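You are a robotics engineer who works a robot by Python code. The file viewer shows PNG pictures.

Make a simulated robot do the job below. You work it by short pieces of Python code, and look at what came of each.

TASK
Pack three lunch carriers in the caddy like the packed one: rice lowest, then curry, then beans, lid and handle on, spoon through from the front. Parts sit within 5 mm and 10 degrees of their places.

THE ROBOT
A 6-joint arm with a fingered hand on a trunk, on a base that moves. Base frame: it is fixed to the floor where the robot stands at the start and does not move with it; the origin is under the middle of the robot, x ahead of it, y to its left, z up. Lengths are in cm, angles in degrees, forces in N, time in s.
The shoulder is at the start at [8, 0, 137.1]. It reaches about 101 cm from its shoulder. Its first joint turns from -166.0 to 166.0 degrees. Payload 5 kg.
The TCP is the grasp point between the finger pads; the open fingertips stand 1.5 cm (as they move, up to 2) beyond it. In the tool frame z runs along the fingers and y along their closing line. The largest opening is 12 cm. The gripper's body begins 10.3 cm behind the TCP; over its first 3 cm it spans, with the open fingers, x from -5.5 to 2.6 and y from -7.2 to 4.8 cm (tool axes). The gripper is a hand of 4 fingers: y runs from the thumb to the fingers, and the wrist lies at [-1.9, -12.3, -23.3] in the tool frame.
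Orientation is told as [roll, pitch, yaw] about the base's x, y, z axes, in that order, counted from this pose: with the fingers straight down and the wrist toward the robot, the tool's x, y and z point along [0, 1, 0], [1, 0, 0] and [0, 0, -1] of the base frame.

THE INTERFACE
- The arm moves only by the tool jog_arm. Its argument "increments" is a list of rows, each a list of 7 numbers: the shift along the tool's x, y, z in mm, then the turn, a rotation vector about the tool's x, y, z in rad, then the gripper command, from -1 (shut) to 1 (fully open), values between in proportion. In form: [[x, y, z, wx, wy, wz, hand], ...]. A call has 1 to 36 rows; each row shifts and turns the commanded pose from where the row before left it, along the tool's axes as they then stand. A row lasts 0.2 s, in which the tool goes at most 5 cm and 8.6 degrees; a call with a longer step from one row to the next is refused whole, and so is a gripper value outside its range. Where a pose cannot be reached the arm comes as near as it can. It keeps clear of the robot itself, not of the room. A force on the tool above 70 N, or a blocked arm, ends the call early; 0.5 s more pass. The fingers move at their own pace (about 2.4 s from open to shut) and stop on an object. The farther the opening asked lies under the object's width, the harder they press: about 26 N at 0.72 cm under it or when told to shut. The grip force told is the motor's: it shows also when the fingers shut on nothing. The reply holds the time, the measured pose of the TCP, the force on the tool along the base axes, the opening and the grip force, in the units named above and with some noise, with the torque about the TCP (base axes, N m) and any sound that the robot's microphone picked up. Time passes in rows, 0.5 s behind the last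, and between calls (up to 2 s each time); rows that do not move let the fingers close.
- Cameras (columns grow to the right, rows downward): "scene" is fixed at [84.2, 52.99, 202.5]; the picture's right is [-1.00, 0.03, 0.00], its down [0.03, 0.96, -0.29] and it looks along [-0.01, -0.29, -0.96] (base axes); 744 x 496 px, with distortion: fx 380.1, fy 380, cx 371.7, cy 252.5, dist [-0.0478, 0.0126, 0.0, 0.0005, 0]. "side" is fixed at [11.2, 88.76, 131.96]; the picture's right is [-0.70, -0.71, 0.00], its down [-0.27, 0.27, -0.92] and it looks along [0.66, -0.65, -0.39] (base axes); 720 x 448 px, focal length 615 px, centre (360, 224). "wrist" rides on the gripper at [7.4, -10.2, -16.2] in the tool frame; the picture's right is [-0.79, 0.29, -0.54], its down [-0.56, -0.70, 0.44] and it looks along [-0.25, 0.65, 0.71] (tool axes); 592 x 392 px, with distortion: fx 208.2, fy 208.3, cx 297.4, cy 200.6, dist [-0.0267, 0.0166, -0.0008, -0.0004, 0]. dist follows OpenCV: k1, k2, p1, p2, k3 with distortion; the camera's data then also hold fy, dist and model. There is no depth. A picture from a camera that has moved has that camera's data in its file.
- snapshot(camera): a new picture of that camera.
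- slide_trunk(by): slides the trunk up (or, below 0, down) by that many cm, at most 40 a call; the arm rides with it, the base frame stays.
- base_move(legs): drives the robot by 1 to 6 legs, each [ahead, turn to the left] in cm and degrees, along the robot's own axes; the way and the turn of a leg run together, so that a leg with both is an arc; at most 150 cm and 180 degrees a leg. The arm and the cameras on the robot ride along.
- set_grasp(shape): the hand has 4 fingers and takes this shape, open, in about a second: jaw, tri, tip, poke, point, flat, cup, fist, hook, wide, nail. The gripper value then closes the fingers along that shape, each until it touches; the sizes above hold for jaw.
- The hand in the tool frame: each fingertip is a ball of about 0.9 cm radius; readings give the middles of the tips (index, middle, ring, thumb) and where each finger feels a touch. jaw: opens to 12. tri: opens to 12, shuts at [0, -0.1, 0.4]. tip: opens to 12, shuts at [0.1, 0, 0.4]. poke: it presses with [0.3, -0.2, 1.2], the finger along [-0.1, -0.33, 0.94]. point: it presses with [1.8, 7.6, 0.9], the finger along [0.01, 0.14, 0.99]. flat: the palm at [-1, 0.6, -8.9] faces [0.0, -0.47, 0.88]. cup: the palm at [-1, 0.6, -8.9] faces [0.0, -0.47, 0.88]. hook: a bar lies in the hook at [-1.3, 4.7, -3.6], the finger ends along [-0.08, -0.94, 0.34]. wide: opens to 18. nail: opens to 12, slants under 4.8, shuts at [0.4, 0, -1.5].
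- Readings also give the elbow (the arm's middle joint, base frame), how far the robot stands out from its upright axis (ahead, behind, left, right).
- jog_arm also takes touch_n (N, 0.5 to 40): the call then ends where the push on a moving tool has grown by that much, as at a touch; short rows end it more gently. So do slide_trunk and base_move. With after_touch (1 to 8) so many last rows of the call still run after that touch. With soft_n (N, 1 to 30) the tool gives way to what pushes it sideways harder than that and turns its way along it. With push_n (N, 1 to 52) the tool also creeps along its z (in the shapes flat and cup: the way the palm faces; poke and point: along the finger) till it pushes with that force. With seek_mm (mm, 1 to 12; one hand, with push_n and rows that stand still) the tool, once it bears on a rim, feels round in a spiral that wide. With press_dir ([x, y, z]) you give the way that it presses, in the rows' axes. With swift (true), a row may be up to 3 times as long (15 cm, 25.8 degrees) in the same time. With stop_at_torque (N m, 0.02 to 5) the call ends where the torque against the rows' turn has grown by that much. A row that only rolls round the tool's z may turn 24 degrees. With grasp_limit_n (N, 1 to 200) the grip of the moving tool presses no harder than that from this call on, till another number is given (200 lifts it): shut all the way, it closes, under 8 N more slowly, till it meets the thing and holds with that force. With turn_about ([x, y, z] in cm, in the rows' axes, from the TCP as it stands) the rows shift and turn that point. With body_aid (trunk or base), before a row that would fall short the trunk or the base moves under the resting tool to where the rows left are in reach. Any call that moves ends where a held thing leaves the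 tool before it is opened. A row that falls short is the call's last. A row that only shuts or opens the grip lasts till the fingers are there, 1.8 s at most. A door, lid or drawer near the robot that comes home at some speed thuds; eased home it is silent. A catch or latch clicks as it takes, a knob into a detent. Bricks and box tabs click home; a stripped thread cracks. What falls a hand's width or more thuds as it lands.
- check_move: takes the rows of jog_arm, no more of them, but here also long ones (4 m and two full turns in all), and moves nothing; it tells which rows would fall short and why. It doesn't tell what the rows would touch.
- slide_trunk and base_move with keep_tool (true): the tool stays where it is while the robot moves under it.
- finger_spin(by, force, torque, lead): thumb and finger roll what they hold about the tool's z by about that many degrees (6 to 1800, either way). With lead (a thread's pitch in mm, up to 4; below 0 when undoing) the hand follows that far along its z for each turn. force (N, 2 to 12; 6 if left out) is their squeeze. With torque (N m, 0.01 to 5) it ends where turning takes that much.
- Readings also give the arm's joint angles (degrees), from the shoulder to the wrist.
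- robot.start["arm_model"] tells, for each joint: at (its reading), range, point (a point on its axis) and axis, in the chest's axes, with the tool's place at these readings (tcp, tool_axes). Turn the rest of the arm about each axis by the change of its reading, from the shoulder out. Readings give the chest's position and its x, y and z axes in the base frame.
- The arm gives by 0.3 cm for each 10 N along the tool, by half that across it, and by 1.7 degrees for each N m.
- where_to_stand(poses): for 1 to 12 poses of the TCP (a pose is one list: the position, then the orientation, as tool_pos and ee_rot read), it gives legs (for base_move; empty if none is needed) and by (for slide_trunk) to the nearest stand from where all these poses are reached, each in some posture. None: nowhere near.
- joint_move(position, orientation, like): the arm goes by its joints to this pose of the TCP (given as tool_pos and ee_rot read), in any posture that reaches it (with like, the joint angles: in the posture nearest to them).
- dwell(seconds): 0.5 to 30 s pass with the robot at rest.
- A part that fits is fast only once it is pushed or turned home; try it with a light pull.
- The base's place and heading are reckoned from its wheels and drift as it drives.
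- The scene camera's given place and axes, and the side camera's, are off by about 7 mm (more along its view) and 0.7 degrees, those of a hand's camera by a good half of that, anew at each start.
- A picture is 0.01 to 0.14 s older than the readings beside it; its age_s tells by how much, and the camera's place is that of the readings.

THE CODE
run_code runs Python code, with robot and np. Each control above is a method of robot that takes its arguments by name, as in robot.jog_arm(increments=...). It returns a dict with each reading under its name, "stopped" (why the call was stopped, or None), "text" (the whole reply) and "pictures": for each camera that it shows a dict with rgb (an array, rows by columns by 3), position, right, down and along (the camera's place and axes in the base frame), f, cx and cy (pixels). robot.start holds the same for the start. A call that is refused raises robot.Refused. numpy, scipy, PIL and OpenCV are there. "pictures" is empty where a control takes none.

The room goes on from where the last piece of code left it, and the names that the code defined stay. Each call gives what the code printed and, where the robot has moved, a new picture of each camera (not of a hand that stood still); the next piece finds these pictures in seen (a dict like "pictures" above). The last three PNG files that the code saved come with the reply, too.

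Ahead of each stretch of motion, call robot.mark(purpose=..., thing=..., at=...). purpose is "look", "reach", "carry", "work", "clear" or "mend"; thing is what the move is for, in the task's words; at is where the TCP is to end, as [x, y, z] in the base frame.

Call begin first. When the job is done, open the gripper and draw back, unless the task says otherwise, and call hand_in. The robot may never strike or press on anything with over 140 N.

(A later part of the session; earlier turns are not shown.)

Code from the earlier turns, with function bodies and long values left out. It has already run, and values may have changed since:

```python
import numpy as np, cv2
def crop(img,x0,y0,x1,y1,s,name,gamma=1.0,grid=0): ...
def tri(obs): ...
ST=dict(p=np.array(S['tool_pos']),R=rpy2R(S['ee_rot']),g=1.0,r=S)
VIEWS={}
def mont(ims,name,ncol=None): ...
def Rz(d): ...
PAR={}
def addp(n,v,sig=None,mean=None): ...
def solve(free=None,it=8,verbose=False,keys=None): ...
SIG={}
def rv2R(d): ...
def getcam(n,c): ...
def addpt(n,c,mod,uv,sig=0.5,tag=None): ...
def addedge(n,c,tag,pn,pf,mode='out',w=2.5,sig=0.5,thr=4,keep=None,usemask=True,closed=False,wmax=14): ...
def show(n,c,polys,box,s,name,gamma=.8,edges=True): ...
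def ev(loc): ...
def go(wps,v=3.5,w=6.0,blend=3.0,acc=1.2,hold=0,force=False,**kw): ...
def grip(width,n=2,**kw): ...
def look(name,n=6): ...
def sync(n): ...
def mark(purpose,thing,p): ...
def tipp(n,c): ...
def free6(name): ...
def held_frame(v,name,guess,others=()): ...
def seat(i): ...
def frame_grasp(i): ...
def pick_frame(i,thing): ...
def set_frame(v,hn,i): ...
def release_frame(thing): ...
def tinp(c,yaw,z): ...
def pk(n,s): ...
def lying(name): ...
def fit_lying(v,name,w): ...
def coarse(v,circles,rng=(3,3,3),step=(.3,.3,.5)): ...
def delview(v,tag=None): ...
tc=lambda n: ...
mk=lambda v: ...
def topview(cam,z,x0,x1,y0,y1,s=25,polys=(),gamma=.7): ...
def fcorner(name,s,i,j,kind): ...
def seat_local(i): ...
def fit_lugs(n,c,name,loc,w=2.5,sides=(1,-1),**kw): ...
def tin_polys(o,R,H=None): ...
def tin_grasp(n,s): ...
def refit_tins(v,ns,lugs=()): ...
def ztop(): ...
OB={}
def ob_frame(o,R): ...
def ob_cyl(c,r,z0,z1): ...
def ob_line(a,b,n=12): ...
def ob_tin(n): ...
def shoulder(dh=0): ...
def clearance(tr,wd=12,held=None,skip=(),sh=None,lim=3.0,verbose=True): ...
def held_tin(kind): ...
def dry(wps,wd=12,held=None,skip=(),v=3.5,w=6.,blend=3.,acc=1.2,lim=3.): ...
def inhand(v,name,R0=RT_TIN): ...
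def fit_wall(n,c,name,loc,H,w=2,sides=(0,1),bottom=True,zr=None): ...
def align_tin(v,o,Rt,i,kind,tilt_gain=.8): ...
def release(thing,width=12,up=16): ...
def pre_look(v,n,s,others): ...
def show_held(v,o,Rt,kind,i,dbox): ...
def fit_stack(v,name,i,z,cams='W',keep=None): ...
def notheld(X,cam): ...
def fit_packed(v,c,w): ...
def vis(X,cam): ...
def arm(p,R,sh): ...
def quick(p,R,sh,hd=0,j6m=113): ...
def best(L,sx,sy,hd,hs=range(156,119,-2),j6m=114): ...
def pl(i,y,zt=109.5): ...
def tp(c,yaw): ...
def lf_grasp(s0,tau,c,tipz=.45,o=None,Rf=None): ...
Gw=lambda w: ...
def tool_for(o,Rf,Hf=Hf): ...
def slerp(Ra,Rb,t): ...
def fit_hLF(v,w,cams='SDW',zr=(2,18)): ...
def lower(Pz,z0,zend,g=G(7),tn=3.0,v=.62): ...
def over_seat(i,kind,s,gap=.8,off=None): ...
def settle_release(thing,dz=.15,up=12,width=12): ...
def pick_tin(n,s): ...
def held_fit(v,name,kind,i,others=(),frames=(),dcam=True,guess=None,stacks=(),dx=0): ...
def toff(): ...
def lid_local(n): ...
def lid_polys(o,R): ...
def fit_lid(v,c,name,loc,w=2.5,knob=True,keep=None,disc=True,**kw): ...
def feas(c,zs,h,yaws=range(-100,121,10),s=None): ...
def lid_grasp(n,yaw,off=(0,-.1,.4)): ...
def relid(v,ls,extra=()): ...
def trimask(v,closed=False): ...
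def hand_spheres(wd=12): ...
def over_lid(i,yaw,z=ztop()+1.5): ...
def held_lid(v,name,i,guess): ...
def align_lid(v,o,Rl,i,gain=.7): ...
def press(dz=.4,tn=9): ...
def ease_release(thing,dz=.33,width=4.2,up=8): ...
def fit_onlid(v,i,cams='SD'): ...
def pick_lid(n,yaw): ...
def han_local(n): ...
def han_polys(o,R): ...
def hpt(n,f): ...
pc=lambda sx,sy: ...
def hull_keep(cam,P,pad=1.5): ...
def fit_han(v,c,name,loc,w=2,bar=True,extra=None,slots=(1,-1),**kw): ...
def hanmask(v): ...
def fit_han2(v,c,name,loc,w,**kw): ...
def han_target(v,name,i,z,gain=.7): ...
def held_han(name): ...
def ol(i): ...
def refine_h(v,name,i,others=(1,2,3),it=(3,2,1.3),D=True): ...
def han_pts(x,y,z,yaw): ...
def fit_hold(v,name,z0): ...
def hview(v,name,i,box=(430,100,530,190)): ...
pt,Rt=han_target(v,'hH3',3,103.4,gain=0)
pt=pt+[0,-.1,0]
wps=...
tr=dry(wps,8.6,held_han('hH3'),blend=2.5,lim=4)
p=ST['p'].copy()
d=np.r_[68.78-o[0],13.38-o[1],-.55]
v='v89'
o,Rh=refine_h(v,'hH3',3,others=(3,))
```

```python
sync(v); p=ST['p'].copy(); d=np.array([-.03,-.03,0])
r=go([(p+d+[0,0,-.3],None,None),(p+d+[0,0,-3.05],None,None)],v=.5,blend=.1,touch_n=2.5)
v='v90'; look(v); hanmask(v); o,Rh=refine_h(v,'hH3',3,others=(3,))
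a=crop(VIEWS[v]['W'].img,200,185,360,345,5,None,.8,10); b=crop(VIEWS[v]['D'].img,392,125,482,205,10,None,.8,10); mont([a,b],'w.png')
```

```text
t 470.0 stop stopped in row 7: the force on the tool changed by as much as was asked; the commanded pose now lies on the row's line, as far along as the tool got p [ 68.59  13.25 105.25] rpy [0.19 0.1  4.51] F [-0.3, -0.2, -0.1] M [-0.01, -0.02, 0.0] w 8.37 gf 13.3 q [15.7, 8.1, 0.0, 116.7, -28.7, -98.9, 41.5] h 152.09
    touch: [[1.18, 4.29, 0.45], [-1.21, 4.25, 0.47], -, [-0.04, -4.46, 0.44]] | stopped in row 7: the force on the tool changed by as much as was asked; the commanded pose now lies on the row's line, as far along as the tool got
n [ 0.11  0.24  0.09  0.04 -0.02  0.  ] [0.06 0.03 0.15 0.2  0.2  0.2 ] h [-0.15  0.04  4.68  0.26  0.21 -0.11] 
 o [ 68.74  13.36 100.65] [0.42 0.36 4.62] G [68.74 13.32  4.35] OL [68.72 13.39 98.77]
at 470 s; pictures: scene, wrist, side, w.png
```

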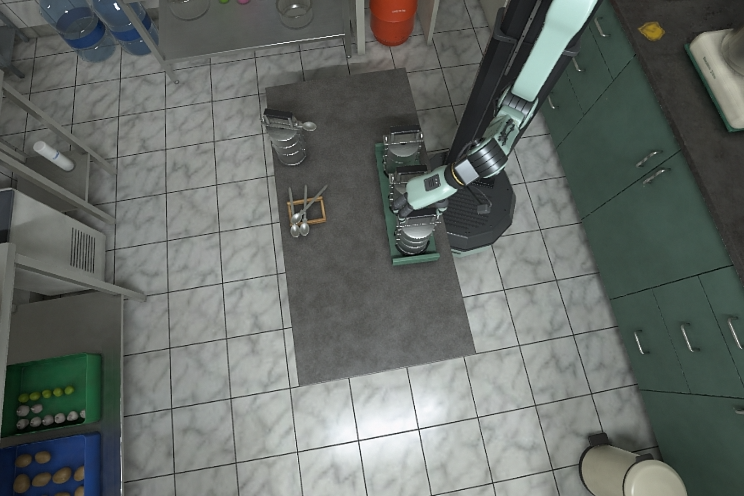

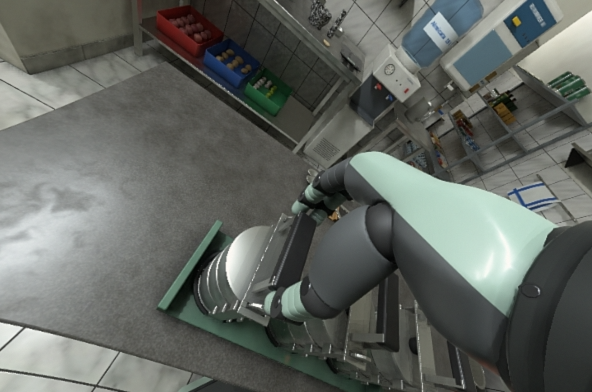

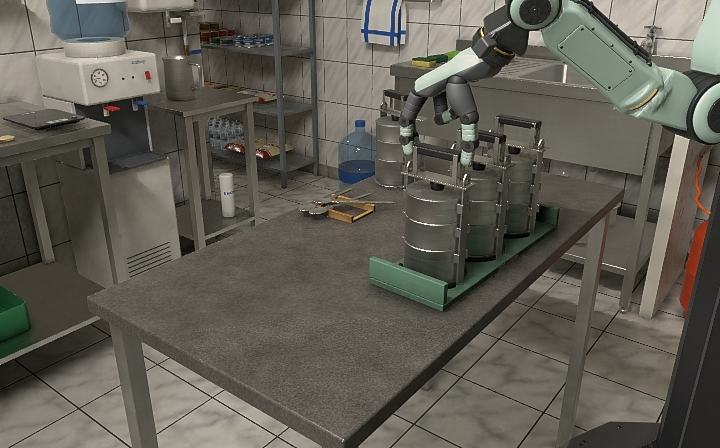

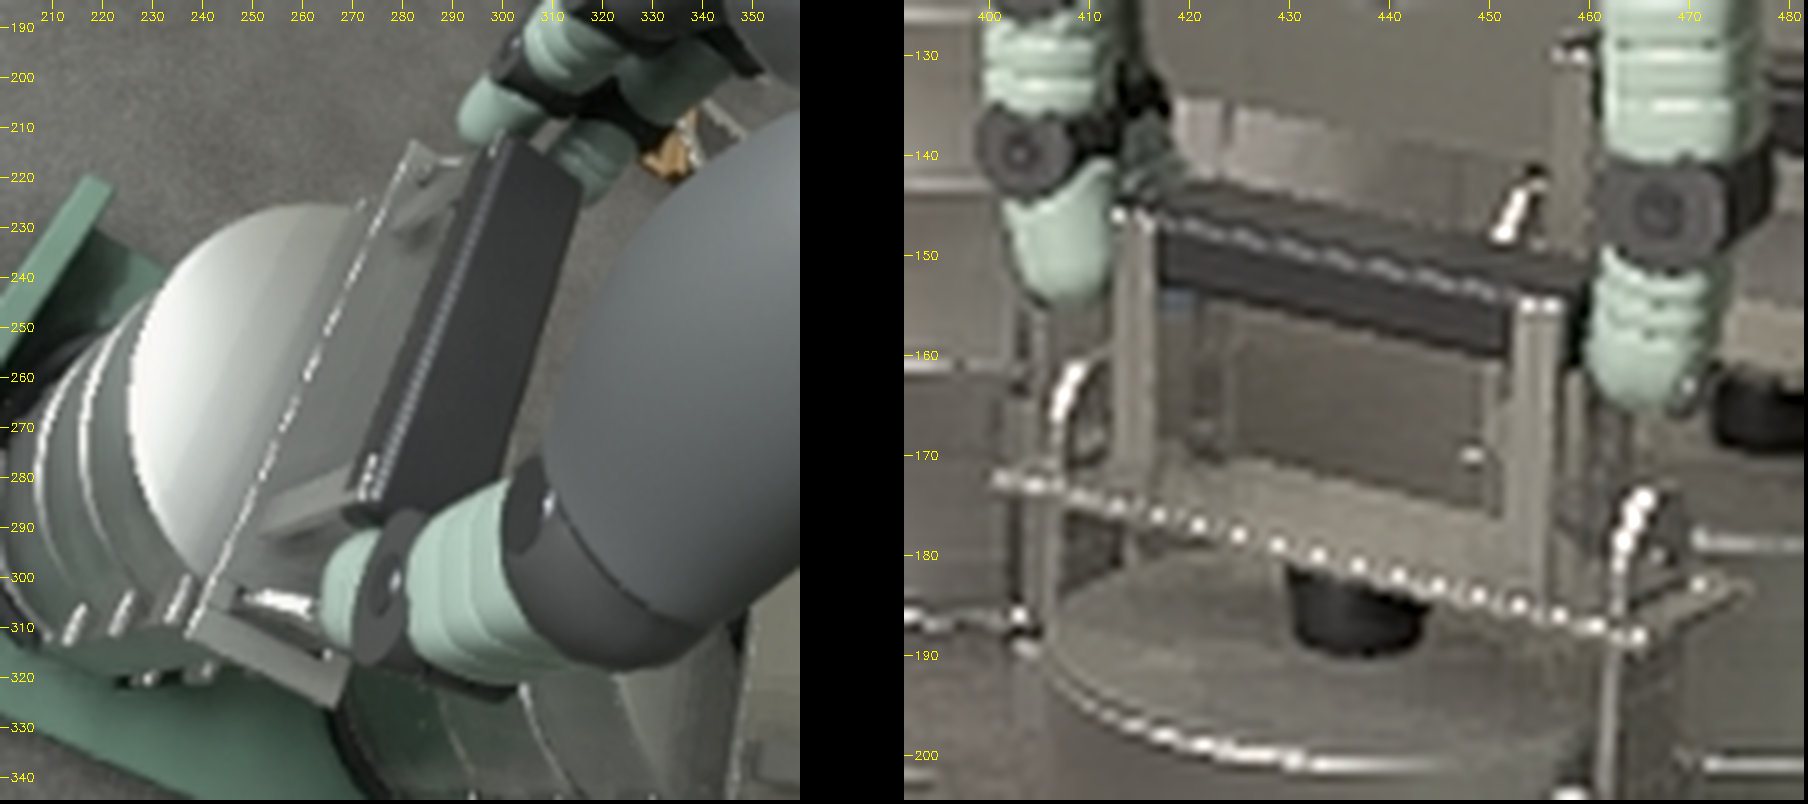

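```python
free=release('handle',12,4)
OB['h3']=han_pts(68.74,13.36,100.65,4.5)
v='v91'; look(v)
ims=[crop(VIEWS[v]['S'].img,280,175,340,245,10,None,.8,10),crop(VIEWS[v]['D'].img,292,180,402,230,10,None,.8,10)]
mont(ims,'a.png')
ims=[crop(VIEWS['v80']['W'].img,210,110,290,195,8,None,.8,10),crop(VIEWS['v81']['W'].img,215,103,295,188,8,None,.8,10),crop(VIEWS['v84']['W'].img,250,135,320,220,8,None,.8,10)]
mont(ims,'b.png')
```

```text
t 471.8 stop None p [ 68.58  13.23 105.24] rpy [0.18 0.1  4.5 ] F [0.3, 0.6, -0.6] M [0.01, 0.01, -0.04] w 11.45 gf 0.0 q [15.7, 8.0, 0.0, 116.7, -28.8, -98.9, 41.5] h 152.09
    mean force: [0.08, -0.13, 0.06]
   tips [[1.07, 6.68, 0.47], [-1.05, 6.84, 0.5], [-3.36, -0.88, -6.47], [-0.01, -7.0, 0.19]]
   free True
at 472 s; pictures: scene, wrist, side, b.png
```

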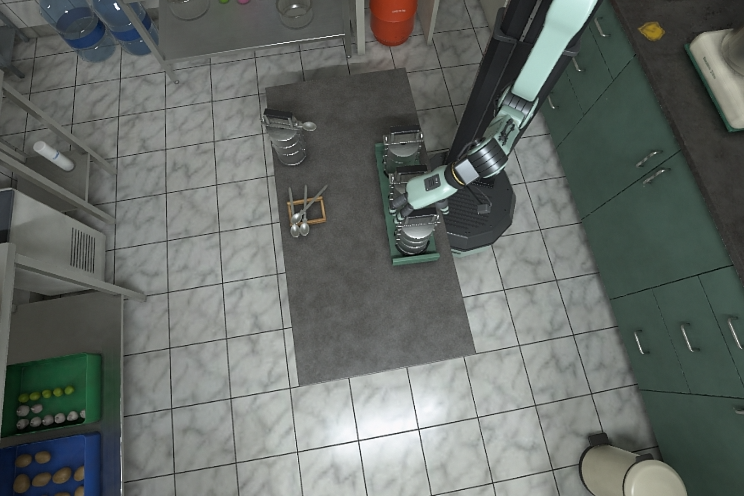

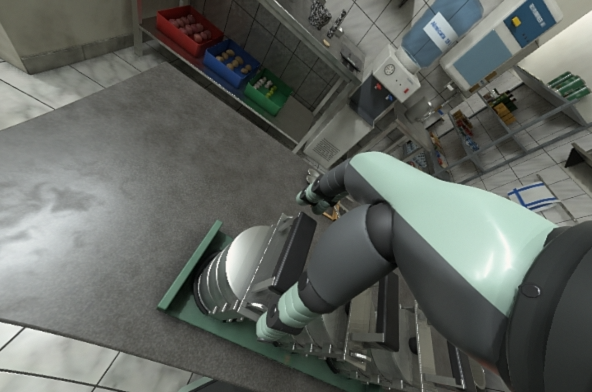

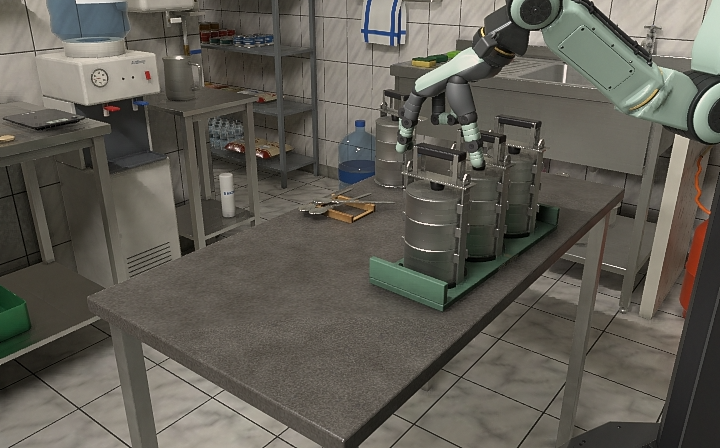

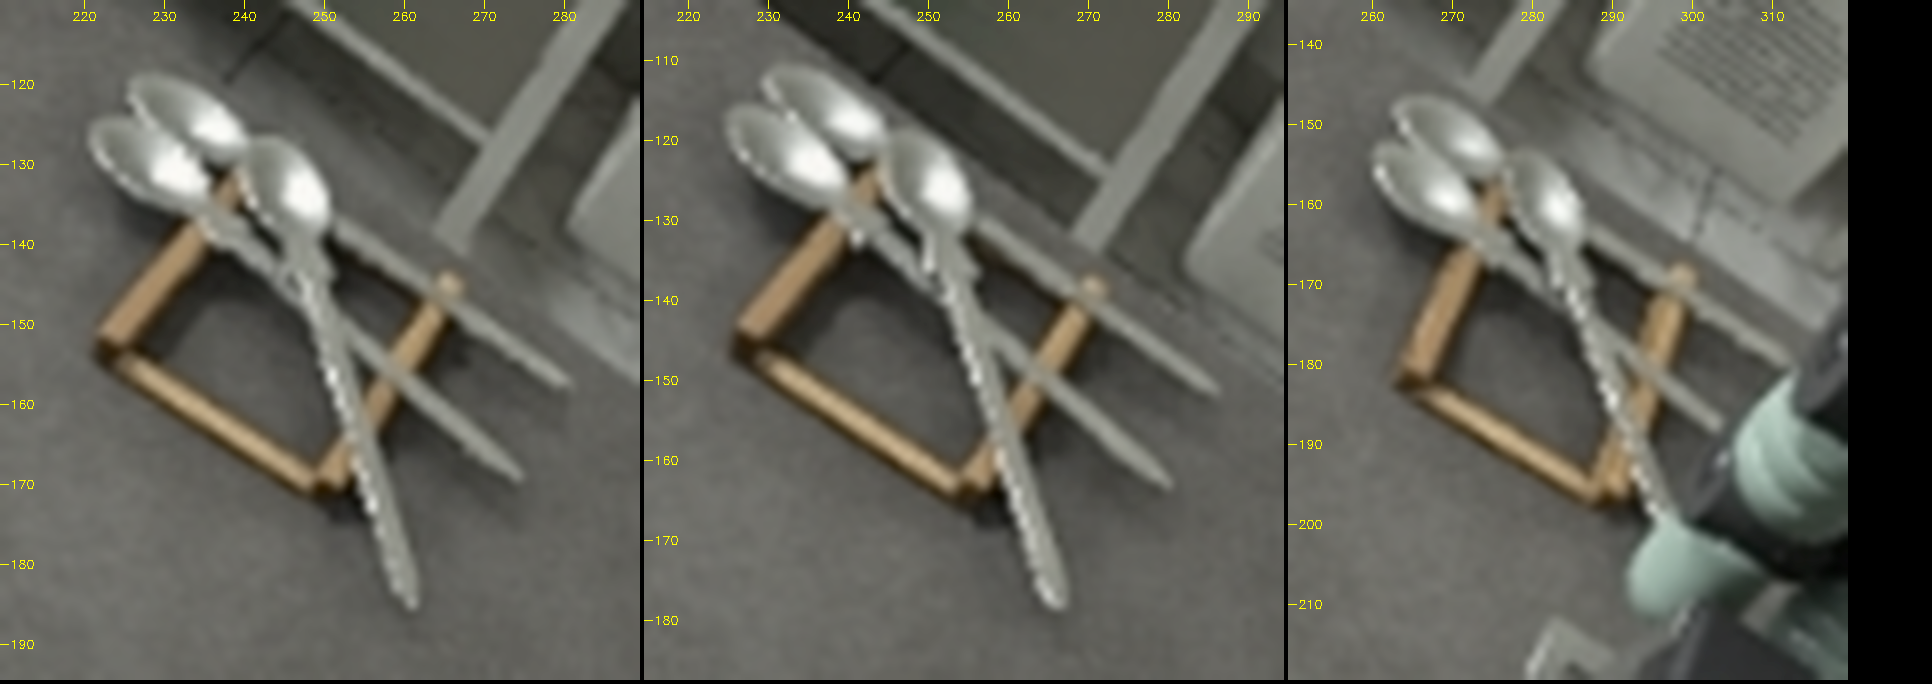

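```python
crop(VIEWS[v]['S'].img,280,175,340,245,13,'a.png',.8,10);crop(VIEWS[v]['D'].img,292,180,402,230,14,'b.png',.8,10)
# wrist views that show the rack from near
L=[]
for n,V in VIEWS.items():
    try: cam=getcam(n,'W')
    except Exception: continue
    q=(np.array([103,2,84.])-cam.C)@cam.R.T
    if q[2]>3:
        uv=cam.proj(np.array([[103,2,84.]]))[0]
        if 0<uv[0]<592 and 0<uv[1]<392: L.append((n,round(np.linalg.norm(q)),uv.round().astype(int).tolist(),cam.C.round().astype(int).tolist()))
print(L)
```

```text
[('v0', 73, [233, 77], [44, -18, 121]), ('v1', 68, [198, 121], [58, -18, 130]), ('v2', 47, [200, 189], [79, -5, 124]), ('v3', 44, [214, 181], [79, -6, 121]), ('v4', 42, [219, 171], [79, -6, 117]), ('v5', 58, [270, 145], [59, -8, 121]), ('v6', 57, [276, 140], [59, -8, 119]), ('v7', 44, [270, 227], [79, 7, 120]), ('v8', 59, [308, 178], [58, 6, 121]), ('v9', 57, [314, 176], [58, 5, 119]), ('v10', 48, [319, 260], [76, 19, 120]), ('v11', 62, [342, 208], [57, 19, 121]), ('v12', 60, [350, 207], [57, 19, 119]), ('v13', 66, [328, 220], [57, 19, 129]), ('v14', 51, [284, 302], [85, 20, 128]), ('v15', 51, [284, 302], [85, 20, 129]), ('v16', 51, [284, 302], [85, 20, 129]), ('v17', 52, [323, 132], [96, 47, 108]), ('v18', 50, [336, 120], [96, 47, 104]), ('v22', 39, [346, 212], [105, 33, 107]), ('v26', 62, [291, 61], [62, 44, 106]), ('v30', 36, [257, 223], [84, 5, 115]), ('v31', 31, [268, 199], [84, 5, 108]), ('v32', 28, [276, 181], [84, 5, 104]), ('v33', 31, [271, 200], [84, 5, 108]), ('v34', 54, [275, 137], [57, 30, 88]), ('v35', 54, [282, 141], [57, 30, 86]), ('v36', 54, [281, 142], [57, 30, 86]), ('v43', 60, [358, 357], [61, -10, 126]), ('v44', 49, [446, 363], [61, -11, 105]), ('v46', 59, [364, 354], [62, -11, 124]), ('v47', 51, [413, 360], [61, -11, 110]), ('v54',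 59, [365, 348], [61, -10, 124]), ('v55', 54, [397, 351], [61, -10, 114]), ('v64', 60, [372, 328], [57, 8, 123]), ('v65', 57, [396, 327], [57, 8, 117]), ('v66', 57, [396, 327], [57, 8, 117]), ('v69', 59, [354, 261], [58, -4, 123]), ('v70', 56, [368, 255], [58, -5, 117]), ('v71', 56, [369, 255], [58, -5, 117]), ('v74', 62, [329, 204], [59, -17, 123]), ('v75', 58, [344, 195], [59, -17, 117]), ('v76', 58, [344, 196], [59, -17, 118]), ('v77', 58, [344, 196], [59, -17, 118]), ('v78', 55, [189, 16], [60, -24, 107]), ('v80', 60, [246, 148], [60, -7, 125]), ('v81', 58, [251, 141], [60, -7, 122]), ('v84', 60, [284, 175], [59, 7, 125]), ('v85', 58, [289, 169], [59, 7, 122]), ('v88', 64, [322, 202], [58, 21, 125]), ('v89', 63, [324, 201], [58, 20, 125]), ('v90', 62, [329, 197], [58, 20, 122]), ('v91', 62, [329, 196], [58, 20, 122])]
at 472 s; pictures: a.png, b.png
```

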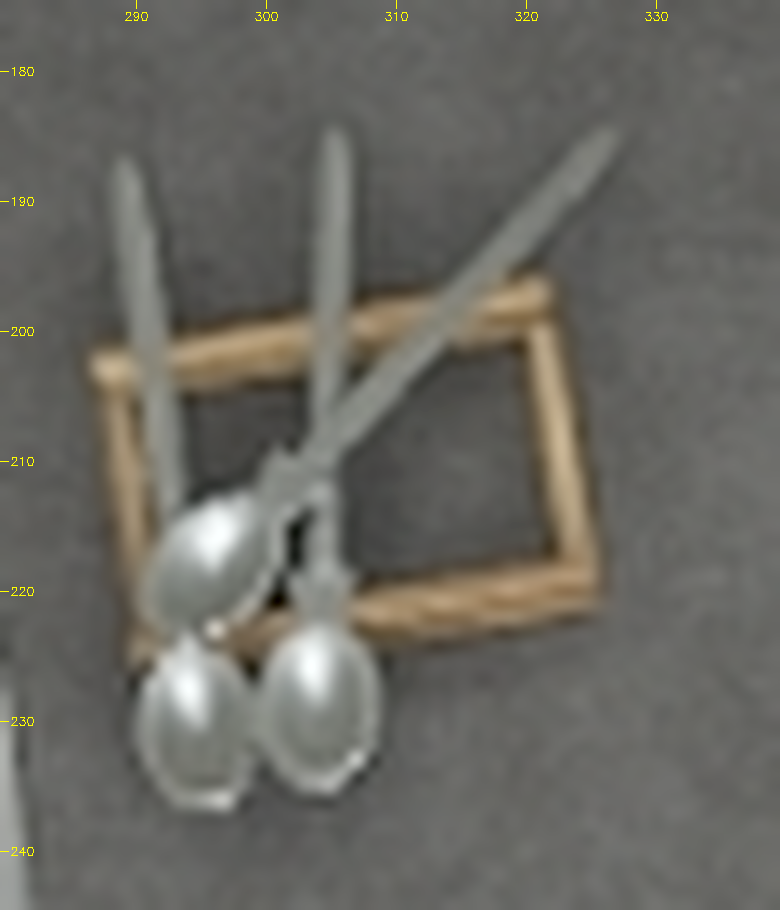

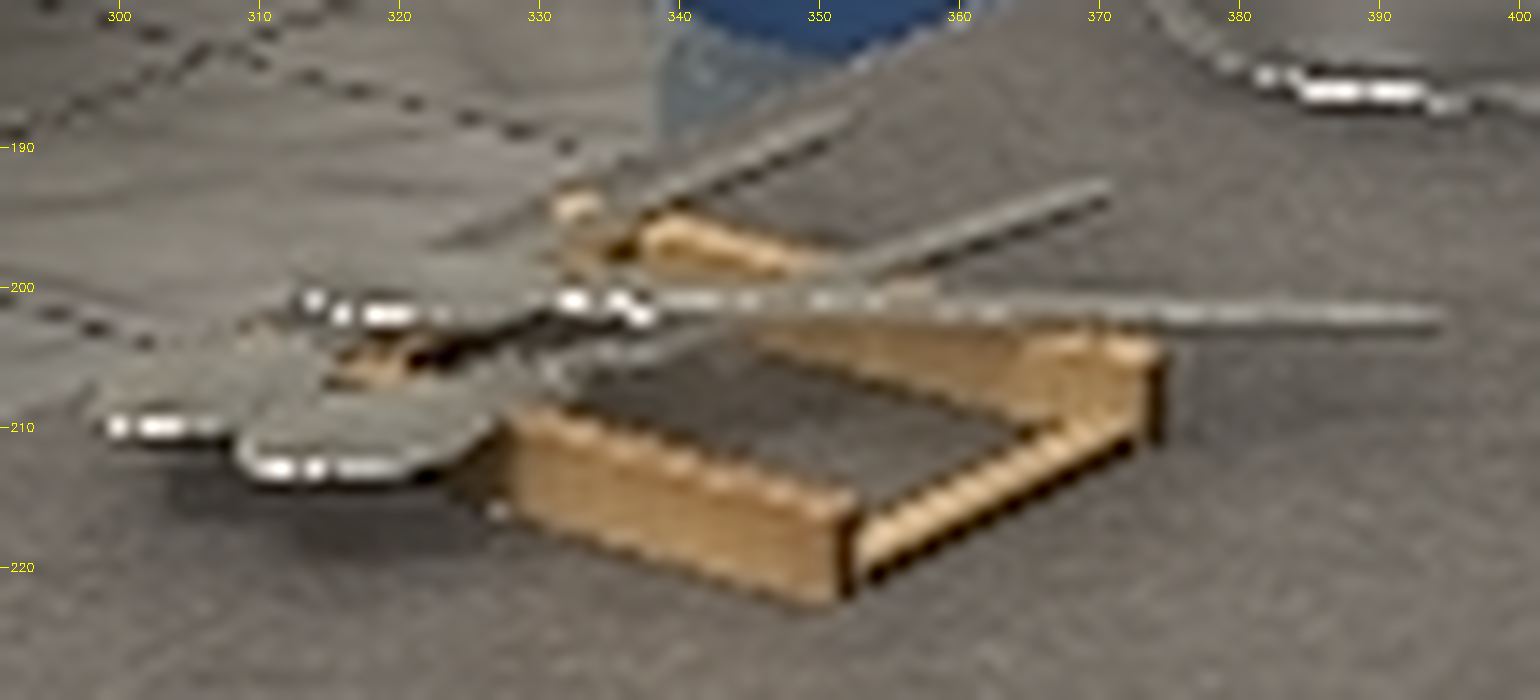

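```python
crop(VIEWS['v32']['W'].img,200,110,360,250,8,'a.png',.8,10)
crop(VIEWS['v86']['W'].img,0,0,260,130,7,'b.png',.7,10)
print([k for k in PAR if not k.startswith('n_')])
```

```text
['S', 'D', 'HE', 'st0', 'st1', 'r1a+', 'r1a-', 'r1b+', 'r1b-', 'r2a+', 'r2a-', 'r2b+', 'r2b-', 'r3a+', 'r3a-', 'r3b+', 'r3b-', 'w1+', 'w1-', 'w2+', 'w2-', 'dot', 'f1+', 'f1-', 'f2+', 'f2-', 'f3+', 'f3-', 't--', 't++', 'k1', 'k2', 'k3', 'sp1tip', 'sp2tip', 'sp3tip', 'zt', 'FD', 'F1', 'F2', 'F3', 'CAD', 'TD', 'R1', 'R2', 'R3', 'C1', 'C2', 'C3', 'B1', 'B2', 'B3', 'hF1', 'F1s', 'hF2', 'hF3', 'st2', 'LF', 'FT', 'zs', 'G1', 'G2', 'LG', 'TW', 'hR1', 'hC1', 'sR1', 'PK', 'PZ', 'sC1', 'hB1', 'sB1', 'hLF', 'G3', 'st3', 'hR3', 'sR3', 'st4', 'hR2', 'sR2', 'hC2', 'sC2', 'hC3', 'sC3', 'hB2', 'sB2', 'hB3', 'sB3', 'LD', 'L1', 'L2', 'L3', 'hL1', 'OL3', 'hL2', 'OL2', 'hL3', 'HD', 'HZ', 'H1', 'H2', 'H3', 'OL1', 'hH1', 'hH2', 'hH3']
at 472 s; pictures: a.png, b.png
```

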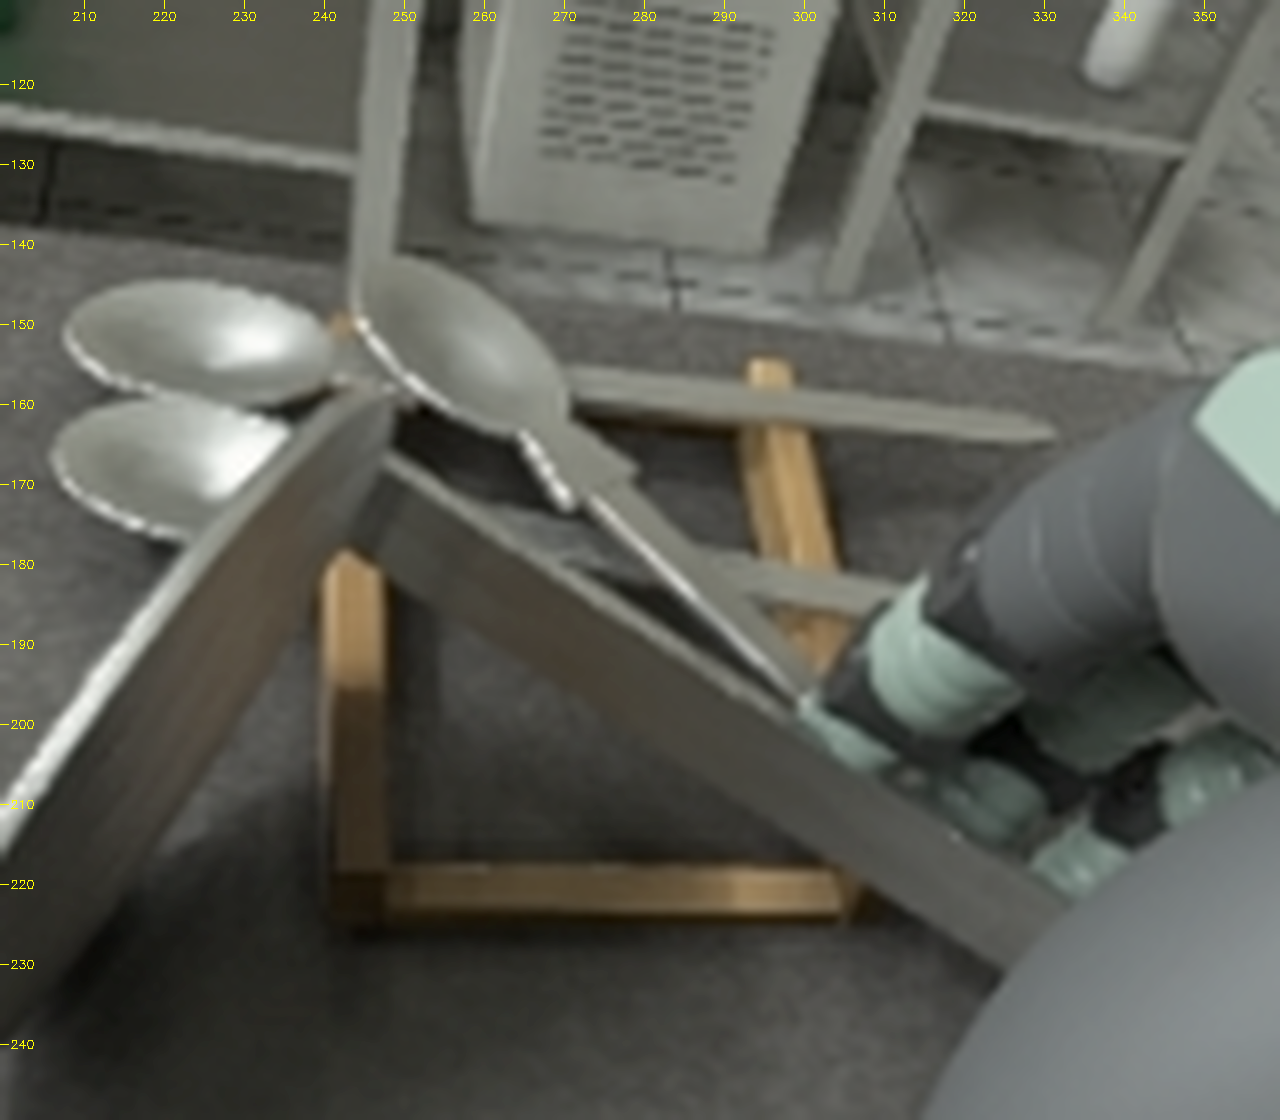

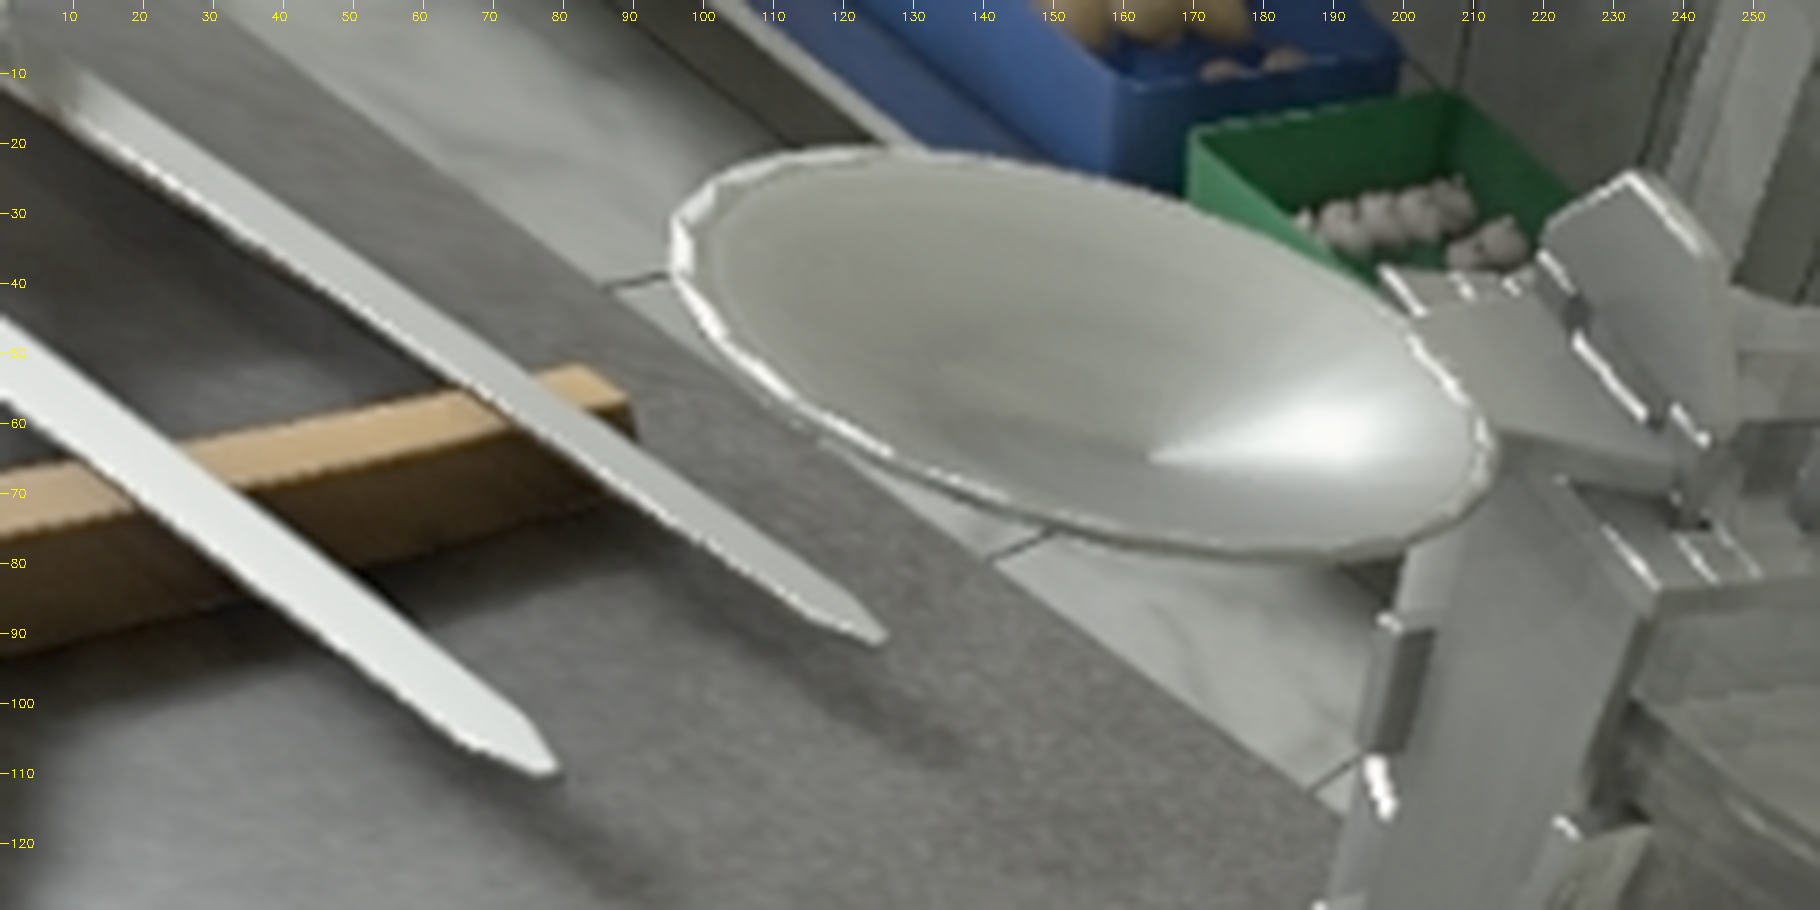

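```python
# SP: a,b,rim z,shoulder x,shoulder hw,neck hw,shank hw,half thickness,taper x,tip x,tip hw
addp('SP',[2.3,1.6,.15,3.8,.85,.55,.45,.14,14.6,15.8,.12],[.1,.1,.15,.2,.1,.1,.05,.03,.3,.3,.05])
def sp_pose(p): return p[:3],Rz(p[5])@rv2R([0,p[4],0])@rv2R([p[3],0,0])
def sp_local(n): return [n],sp_pose
def sp_polys(o,R):
    a,b,zr,xs,ws,wn,w,th,xt,L,wt=PAR['SP']; t=np.radians(np.arange(0,361,10))
    E=np.stack([a*np.cos(t),b*np.sin(t),0*t+zr],1)
    S=[[a-.1,wn,th],[xs,ws,th],[xs,w,th],[xt,w,th],[L,wt,0]]; S=np.array(S+[[x,-y,z] for x,y,z in S[::-1]])
    return [o+E@R.T,o+S@R.T]
def fit_sp(v,c,name,loc,w=2,bowl=True,shank=(4.2,14.3),keep=None,taper=True,sig=.5,thr=4,**kw):
    pn,lf=loc; k=len(pn); pa=pn+['SP']; cam=getcam(v,c); o,R=ev(loc); q=R.T@(cam.C-o)
    if bowl:
        t=np.radians(np.arange(30,331,10)); 
        def pf(*p): o,R=lf(*p[:k]); D=p[k]; return o+np.stack([D[0]*np.cos(t),D[1]*np.sin(t),0*t+D[2]-.04],1)@R.T
        kb=keep
        if q[2]<.55*np.linalg.norm(q):   # seen low: the belly makes the near outline
            far=(np.cos(t)/2.3*q[0]+np.sin(t)/1.6*q[1])<0.25*np.hypot(q[0]/2.3,q[1]/1.6)
            kb=(lambda X,cm:far&(keep(X,cm) if keep else True))
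        addedge(v,c,name+'bowl',pa,pf,'any',w,thr=thr,sig=sig,keep=kb,**kw)
    for j in(1,-1):
        s=-1 if q[1]*j>.45 else 1
        if shank:
            xx=np.linspace(*shank,max(4,int(2*(shank[1]-shank[0]))))
            def pf(*p,j=j,s=s): o,R=lf(*p[:k]); D=p[k]; return o+np.stack([xx,0*xx+j*D[6],0*xx+s*D[7]],1)@R.T
            addedge(v,c,name+f'sh{j}',pa,pf,'any',min(w,1.5),thr=thr,sig=sig,keep=keep,**kw)
        if taper and c=='W':
            u=np.linspace(.15,.85,4)[:,None]
            def pf(*p,j=j,s=s): o,R=lf(*p[:k]); D=p[k]; A=np.array([D[8],j*D[6],s*D[7]]); B=np.array([D[9],j*D[10],s*D[7]*.5]); return o+(A+(B-A)*u)@R.T
            addedge(v,c,name+f'tp{j}',pa,pf,'any',min(w,1.5),thr=thr,sig=sig*1.3,keep=keep,**kw)
def sppt(loc,f):
    pn,lf=loc; return pn+['SP'],lambda *p:(lambda o,R:o+R@np.array(f(p[-1]),float))(*lf(*p[:-1]))
TIP=lambda D:[D[9],0,0]
v='v91'
tp={'P1':[('v91','S',(326.8,184.2)),('v91','D',(394.5,202.3)),('v80','W',(261.2,185.8)),('v81','W',(266.5,178.8))],
    'P2':[('v91','S',(305.4,184.2)),('v91','D',(371,193)),('v80','W',(275,169.6)),('v81','W',(280.4,163.6)),('v86','W',(79,109.8))],
    'P3':[('v91','S',(289,186.5)),('v91','D',(352.5,188)),('v80','W',(281,157.7)),('v81','W',(286.4,151.6)),('v86','W',(126,91)),('v32','W',(331.5,163.8))]}
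bc={'P1':[('v91','S',(295.8,218)),('v80','W',(245.3,132.8)),('v32','W',(257.3,152.5)),('v91','D',(322,200))],
    'P2':[('v91','S',(304,229)),('v80','W',(228.2,130.2)),('v91','D',(318.5,210))],
    'P3':[('v91','S',(294.7,230.3)),('v80','W',(233,124.2)),('v32','W',(224.2,152.3))]}
for n in tp:
    T,e=tri([(getcam(a,c),np.array(uv)) for a,c,uv in tp[n]]); B,e2=tri([(getcam(a,c),np.array(uv)) for a,c,uv in bc[n]])
    d=T-B; print(n,T,e,'\n  ',B,e2,np.linalg.norm(d))
    addp(n,[*(B-[0,0,.1]),0,-np.degrees(np.arcsin(d[2]/np.linalg.norm(d))),np.degrees(np.arctan2(d[1],d[0]))],[1,1,1,8,5,10])
    for a,c,uv in tp[n]: addpt(a,c,sppt(sp_local(n),TIP),uv,.7,tag=n+'tip')
```

```text
P1 [96.37 -7.39 83.32] [array([-0.1,  0.1]), array([-0. , -0.2]), array([-0.2, -0.4]), array([0.1, 0.6])] 
   [106.88   5.02  84.67] [array([-1. , -0.5]), array([0.6, 0. ]), array([-0.7,  1.4]), array([-0.4, -1.5])] 16.31872532320998
P2 [103.71  -7.55  83.67] [array([-0.2,  0. ]), array([ 0.4, -0.5]), array([-0.7,  0.2]), array([-0.5,  0.1]), array([ 0.2, -0.1])] 
   [103.88   8.71  83.82] [array([ 0.1, -0.5]), array([-0.2,  0.2]), array([-0.4, -0.1])] 16.254367173597835
P3 [109.29  -6.85  83.68] [array([-0.1,  0.1]), array([ 0. , -0.5]), array([-0.5,  0.6]), array([-0.4,  0.5]), array([ 0.2, -0.3]), array([-0.1, -0. ])] 
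   [106.93   9.31  83.84] [array([0.1, 0.3]), array([-0.4,  0.2]), array([ 0.2, -0.2])] 16.32976558741306
at 472 s; pictures: none, as the robot has not moved
```

```python
def notunder(v,c,over):
    cam=getcam(v,c); K=[]
    for n in over:
        o,R=ev(sp_local(n)); E,S=sp_polys(o,R); K+=[hull_keep(cam,np.vstack([E,E-[0,0,.3]]),1.2),hull_keep(cam,np.vstack([S[2:8],S[2:8]-[0,0,.3]]),1.2),hull_keep(cam,S[[0,1,-2,-1]],1.2)]
    return lambda X,cm=None:np.all([k(X) for k in K],0) if K else np.ones(len(X),bool)
def v32keep(X,cam):
    uv=cam.proj(X); poly=np.array([(200,210),(241,156),(251,156),(251,165),(302,196),(330,176),(400,176),(400,300),(200,300)],np.float32)
    return np.array([cv2.pointPolygonTest(poly,(float(a),float(b)),True)<-1.5 for a,b in uv])
vs=[('v91','S'),('v91','D'),('v80','W'),('v81','W'),('v84','W'),('v32','W'),('v86','W')]
ov={'P1':[],'P2':['P1'],'P3':['P1','P2']}
for w in (1.8,1.3,1.):
    for a,c in vs:
        for n in ov:
            k0=notunder(a,c,ov[n]); k=(lambda X,cm,k0=k0:k0(X)&v32keep(X,cm)) if a=='v32' else k0
            fit_sp(a,c,n,sp_local(n),w,keep=k,bowl=a!='v86')
    solve(['P1','P2','P3','SP','n_v32','n_v86'],it=3)
for n in ['P1','P2','P3','SP']: print(n,PAR[n],SIG[n])
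P=sum([sp_polys(*ev(sp_local(n))) for n in ov],[])
show('v32','W',P,np.array([200,130,340,210]),10,'a.png')
mont([show('v91','S',P,np.array([280,175,340,245]),10,None),show('v80','W',P,np.array([210,110,290,195]),8,None)],'b.png')
show('v91','D',P,np.array([292,180,402,230]),14,'c.png')
```

```text
P1 [ 106.6     5.21   84.5     3.52    4.24 -129.12] [0.05 0.03 0.05 1.87 0.3  0.24]
P2 [103.96   8.77  83.79  -0.61  -0.48 -91.13] [0.04 0.03 0.05 1.34 0.25 0.2 ]
P3 [106.95   9.29  83.86  -0.89  -0.23 -82.06] [0.05 0.03 0.05 1.37 0.27 0.25]
SP [ 2.2   1.6   0.12  3.8   0.85  0.55  0.42  0.09 15.06 16.31  0.16] [0.03 0.03 0.03 0.2  0.1  0.1  0.01 0.02 0.16 0.05 0.03]
at 472 s; pictures: a.png, b.png, c.png
```

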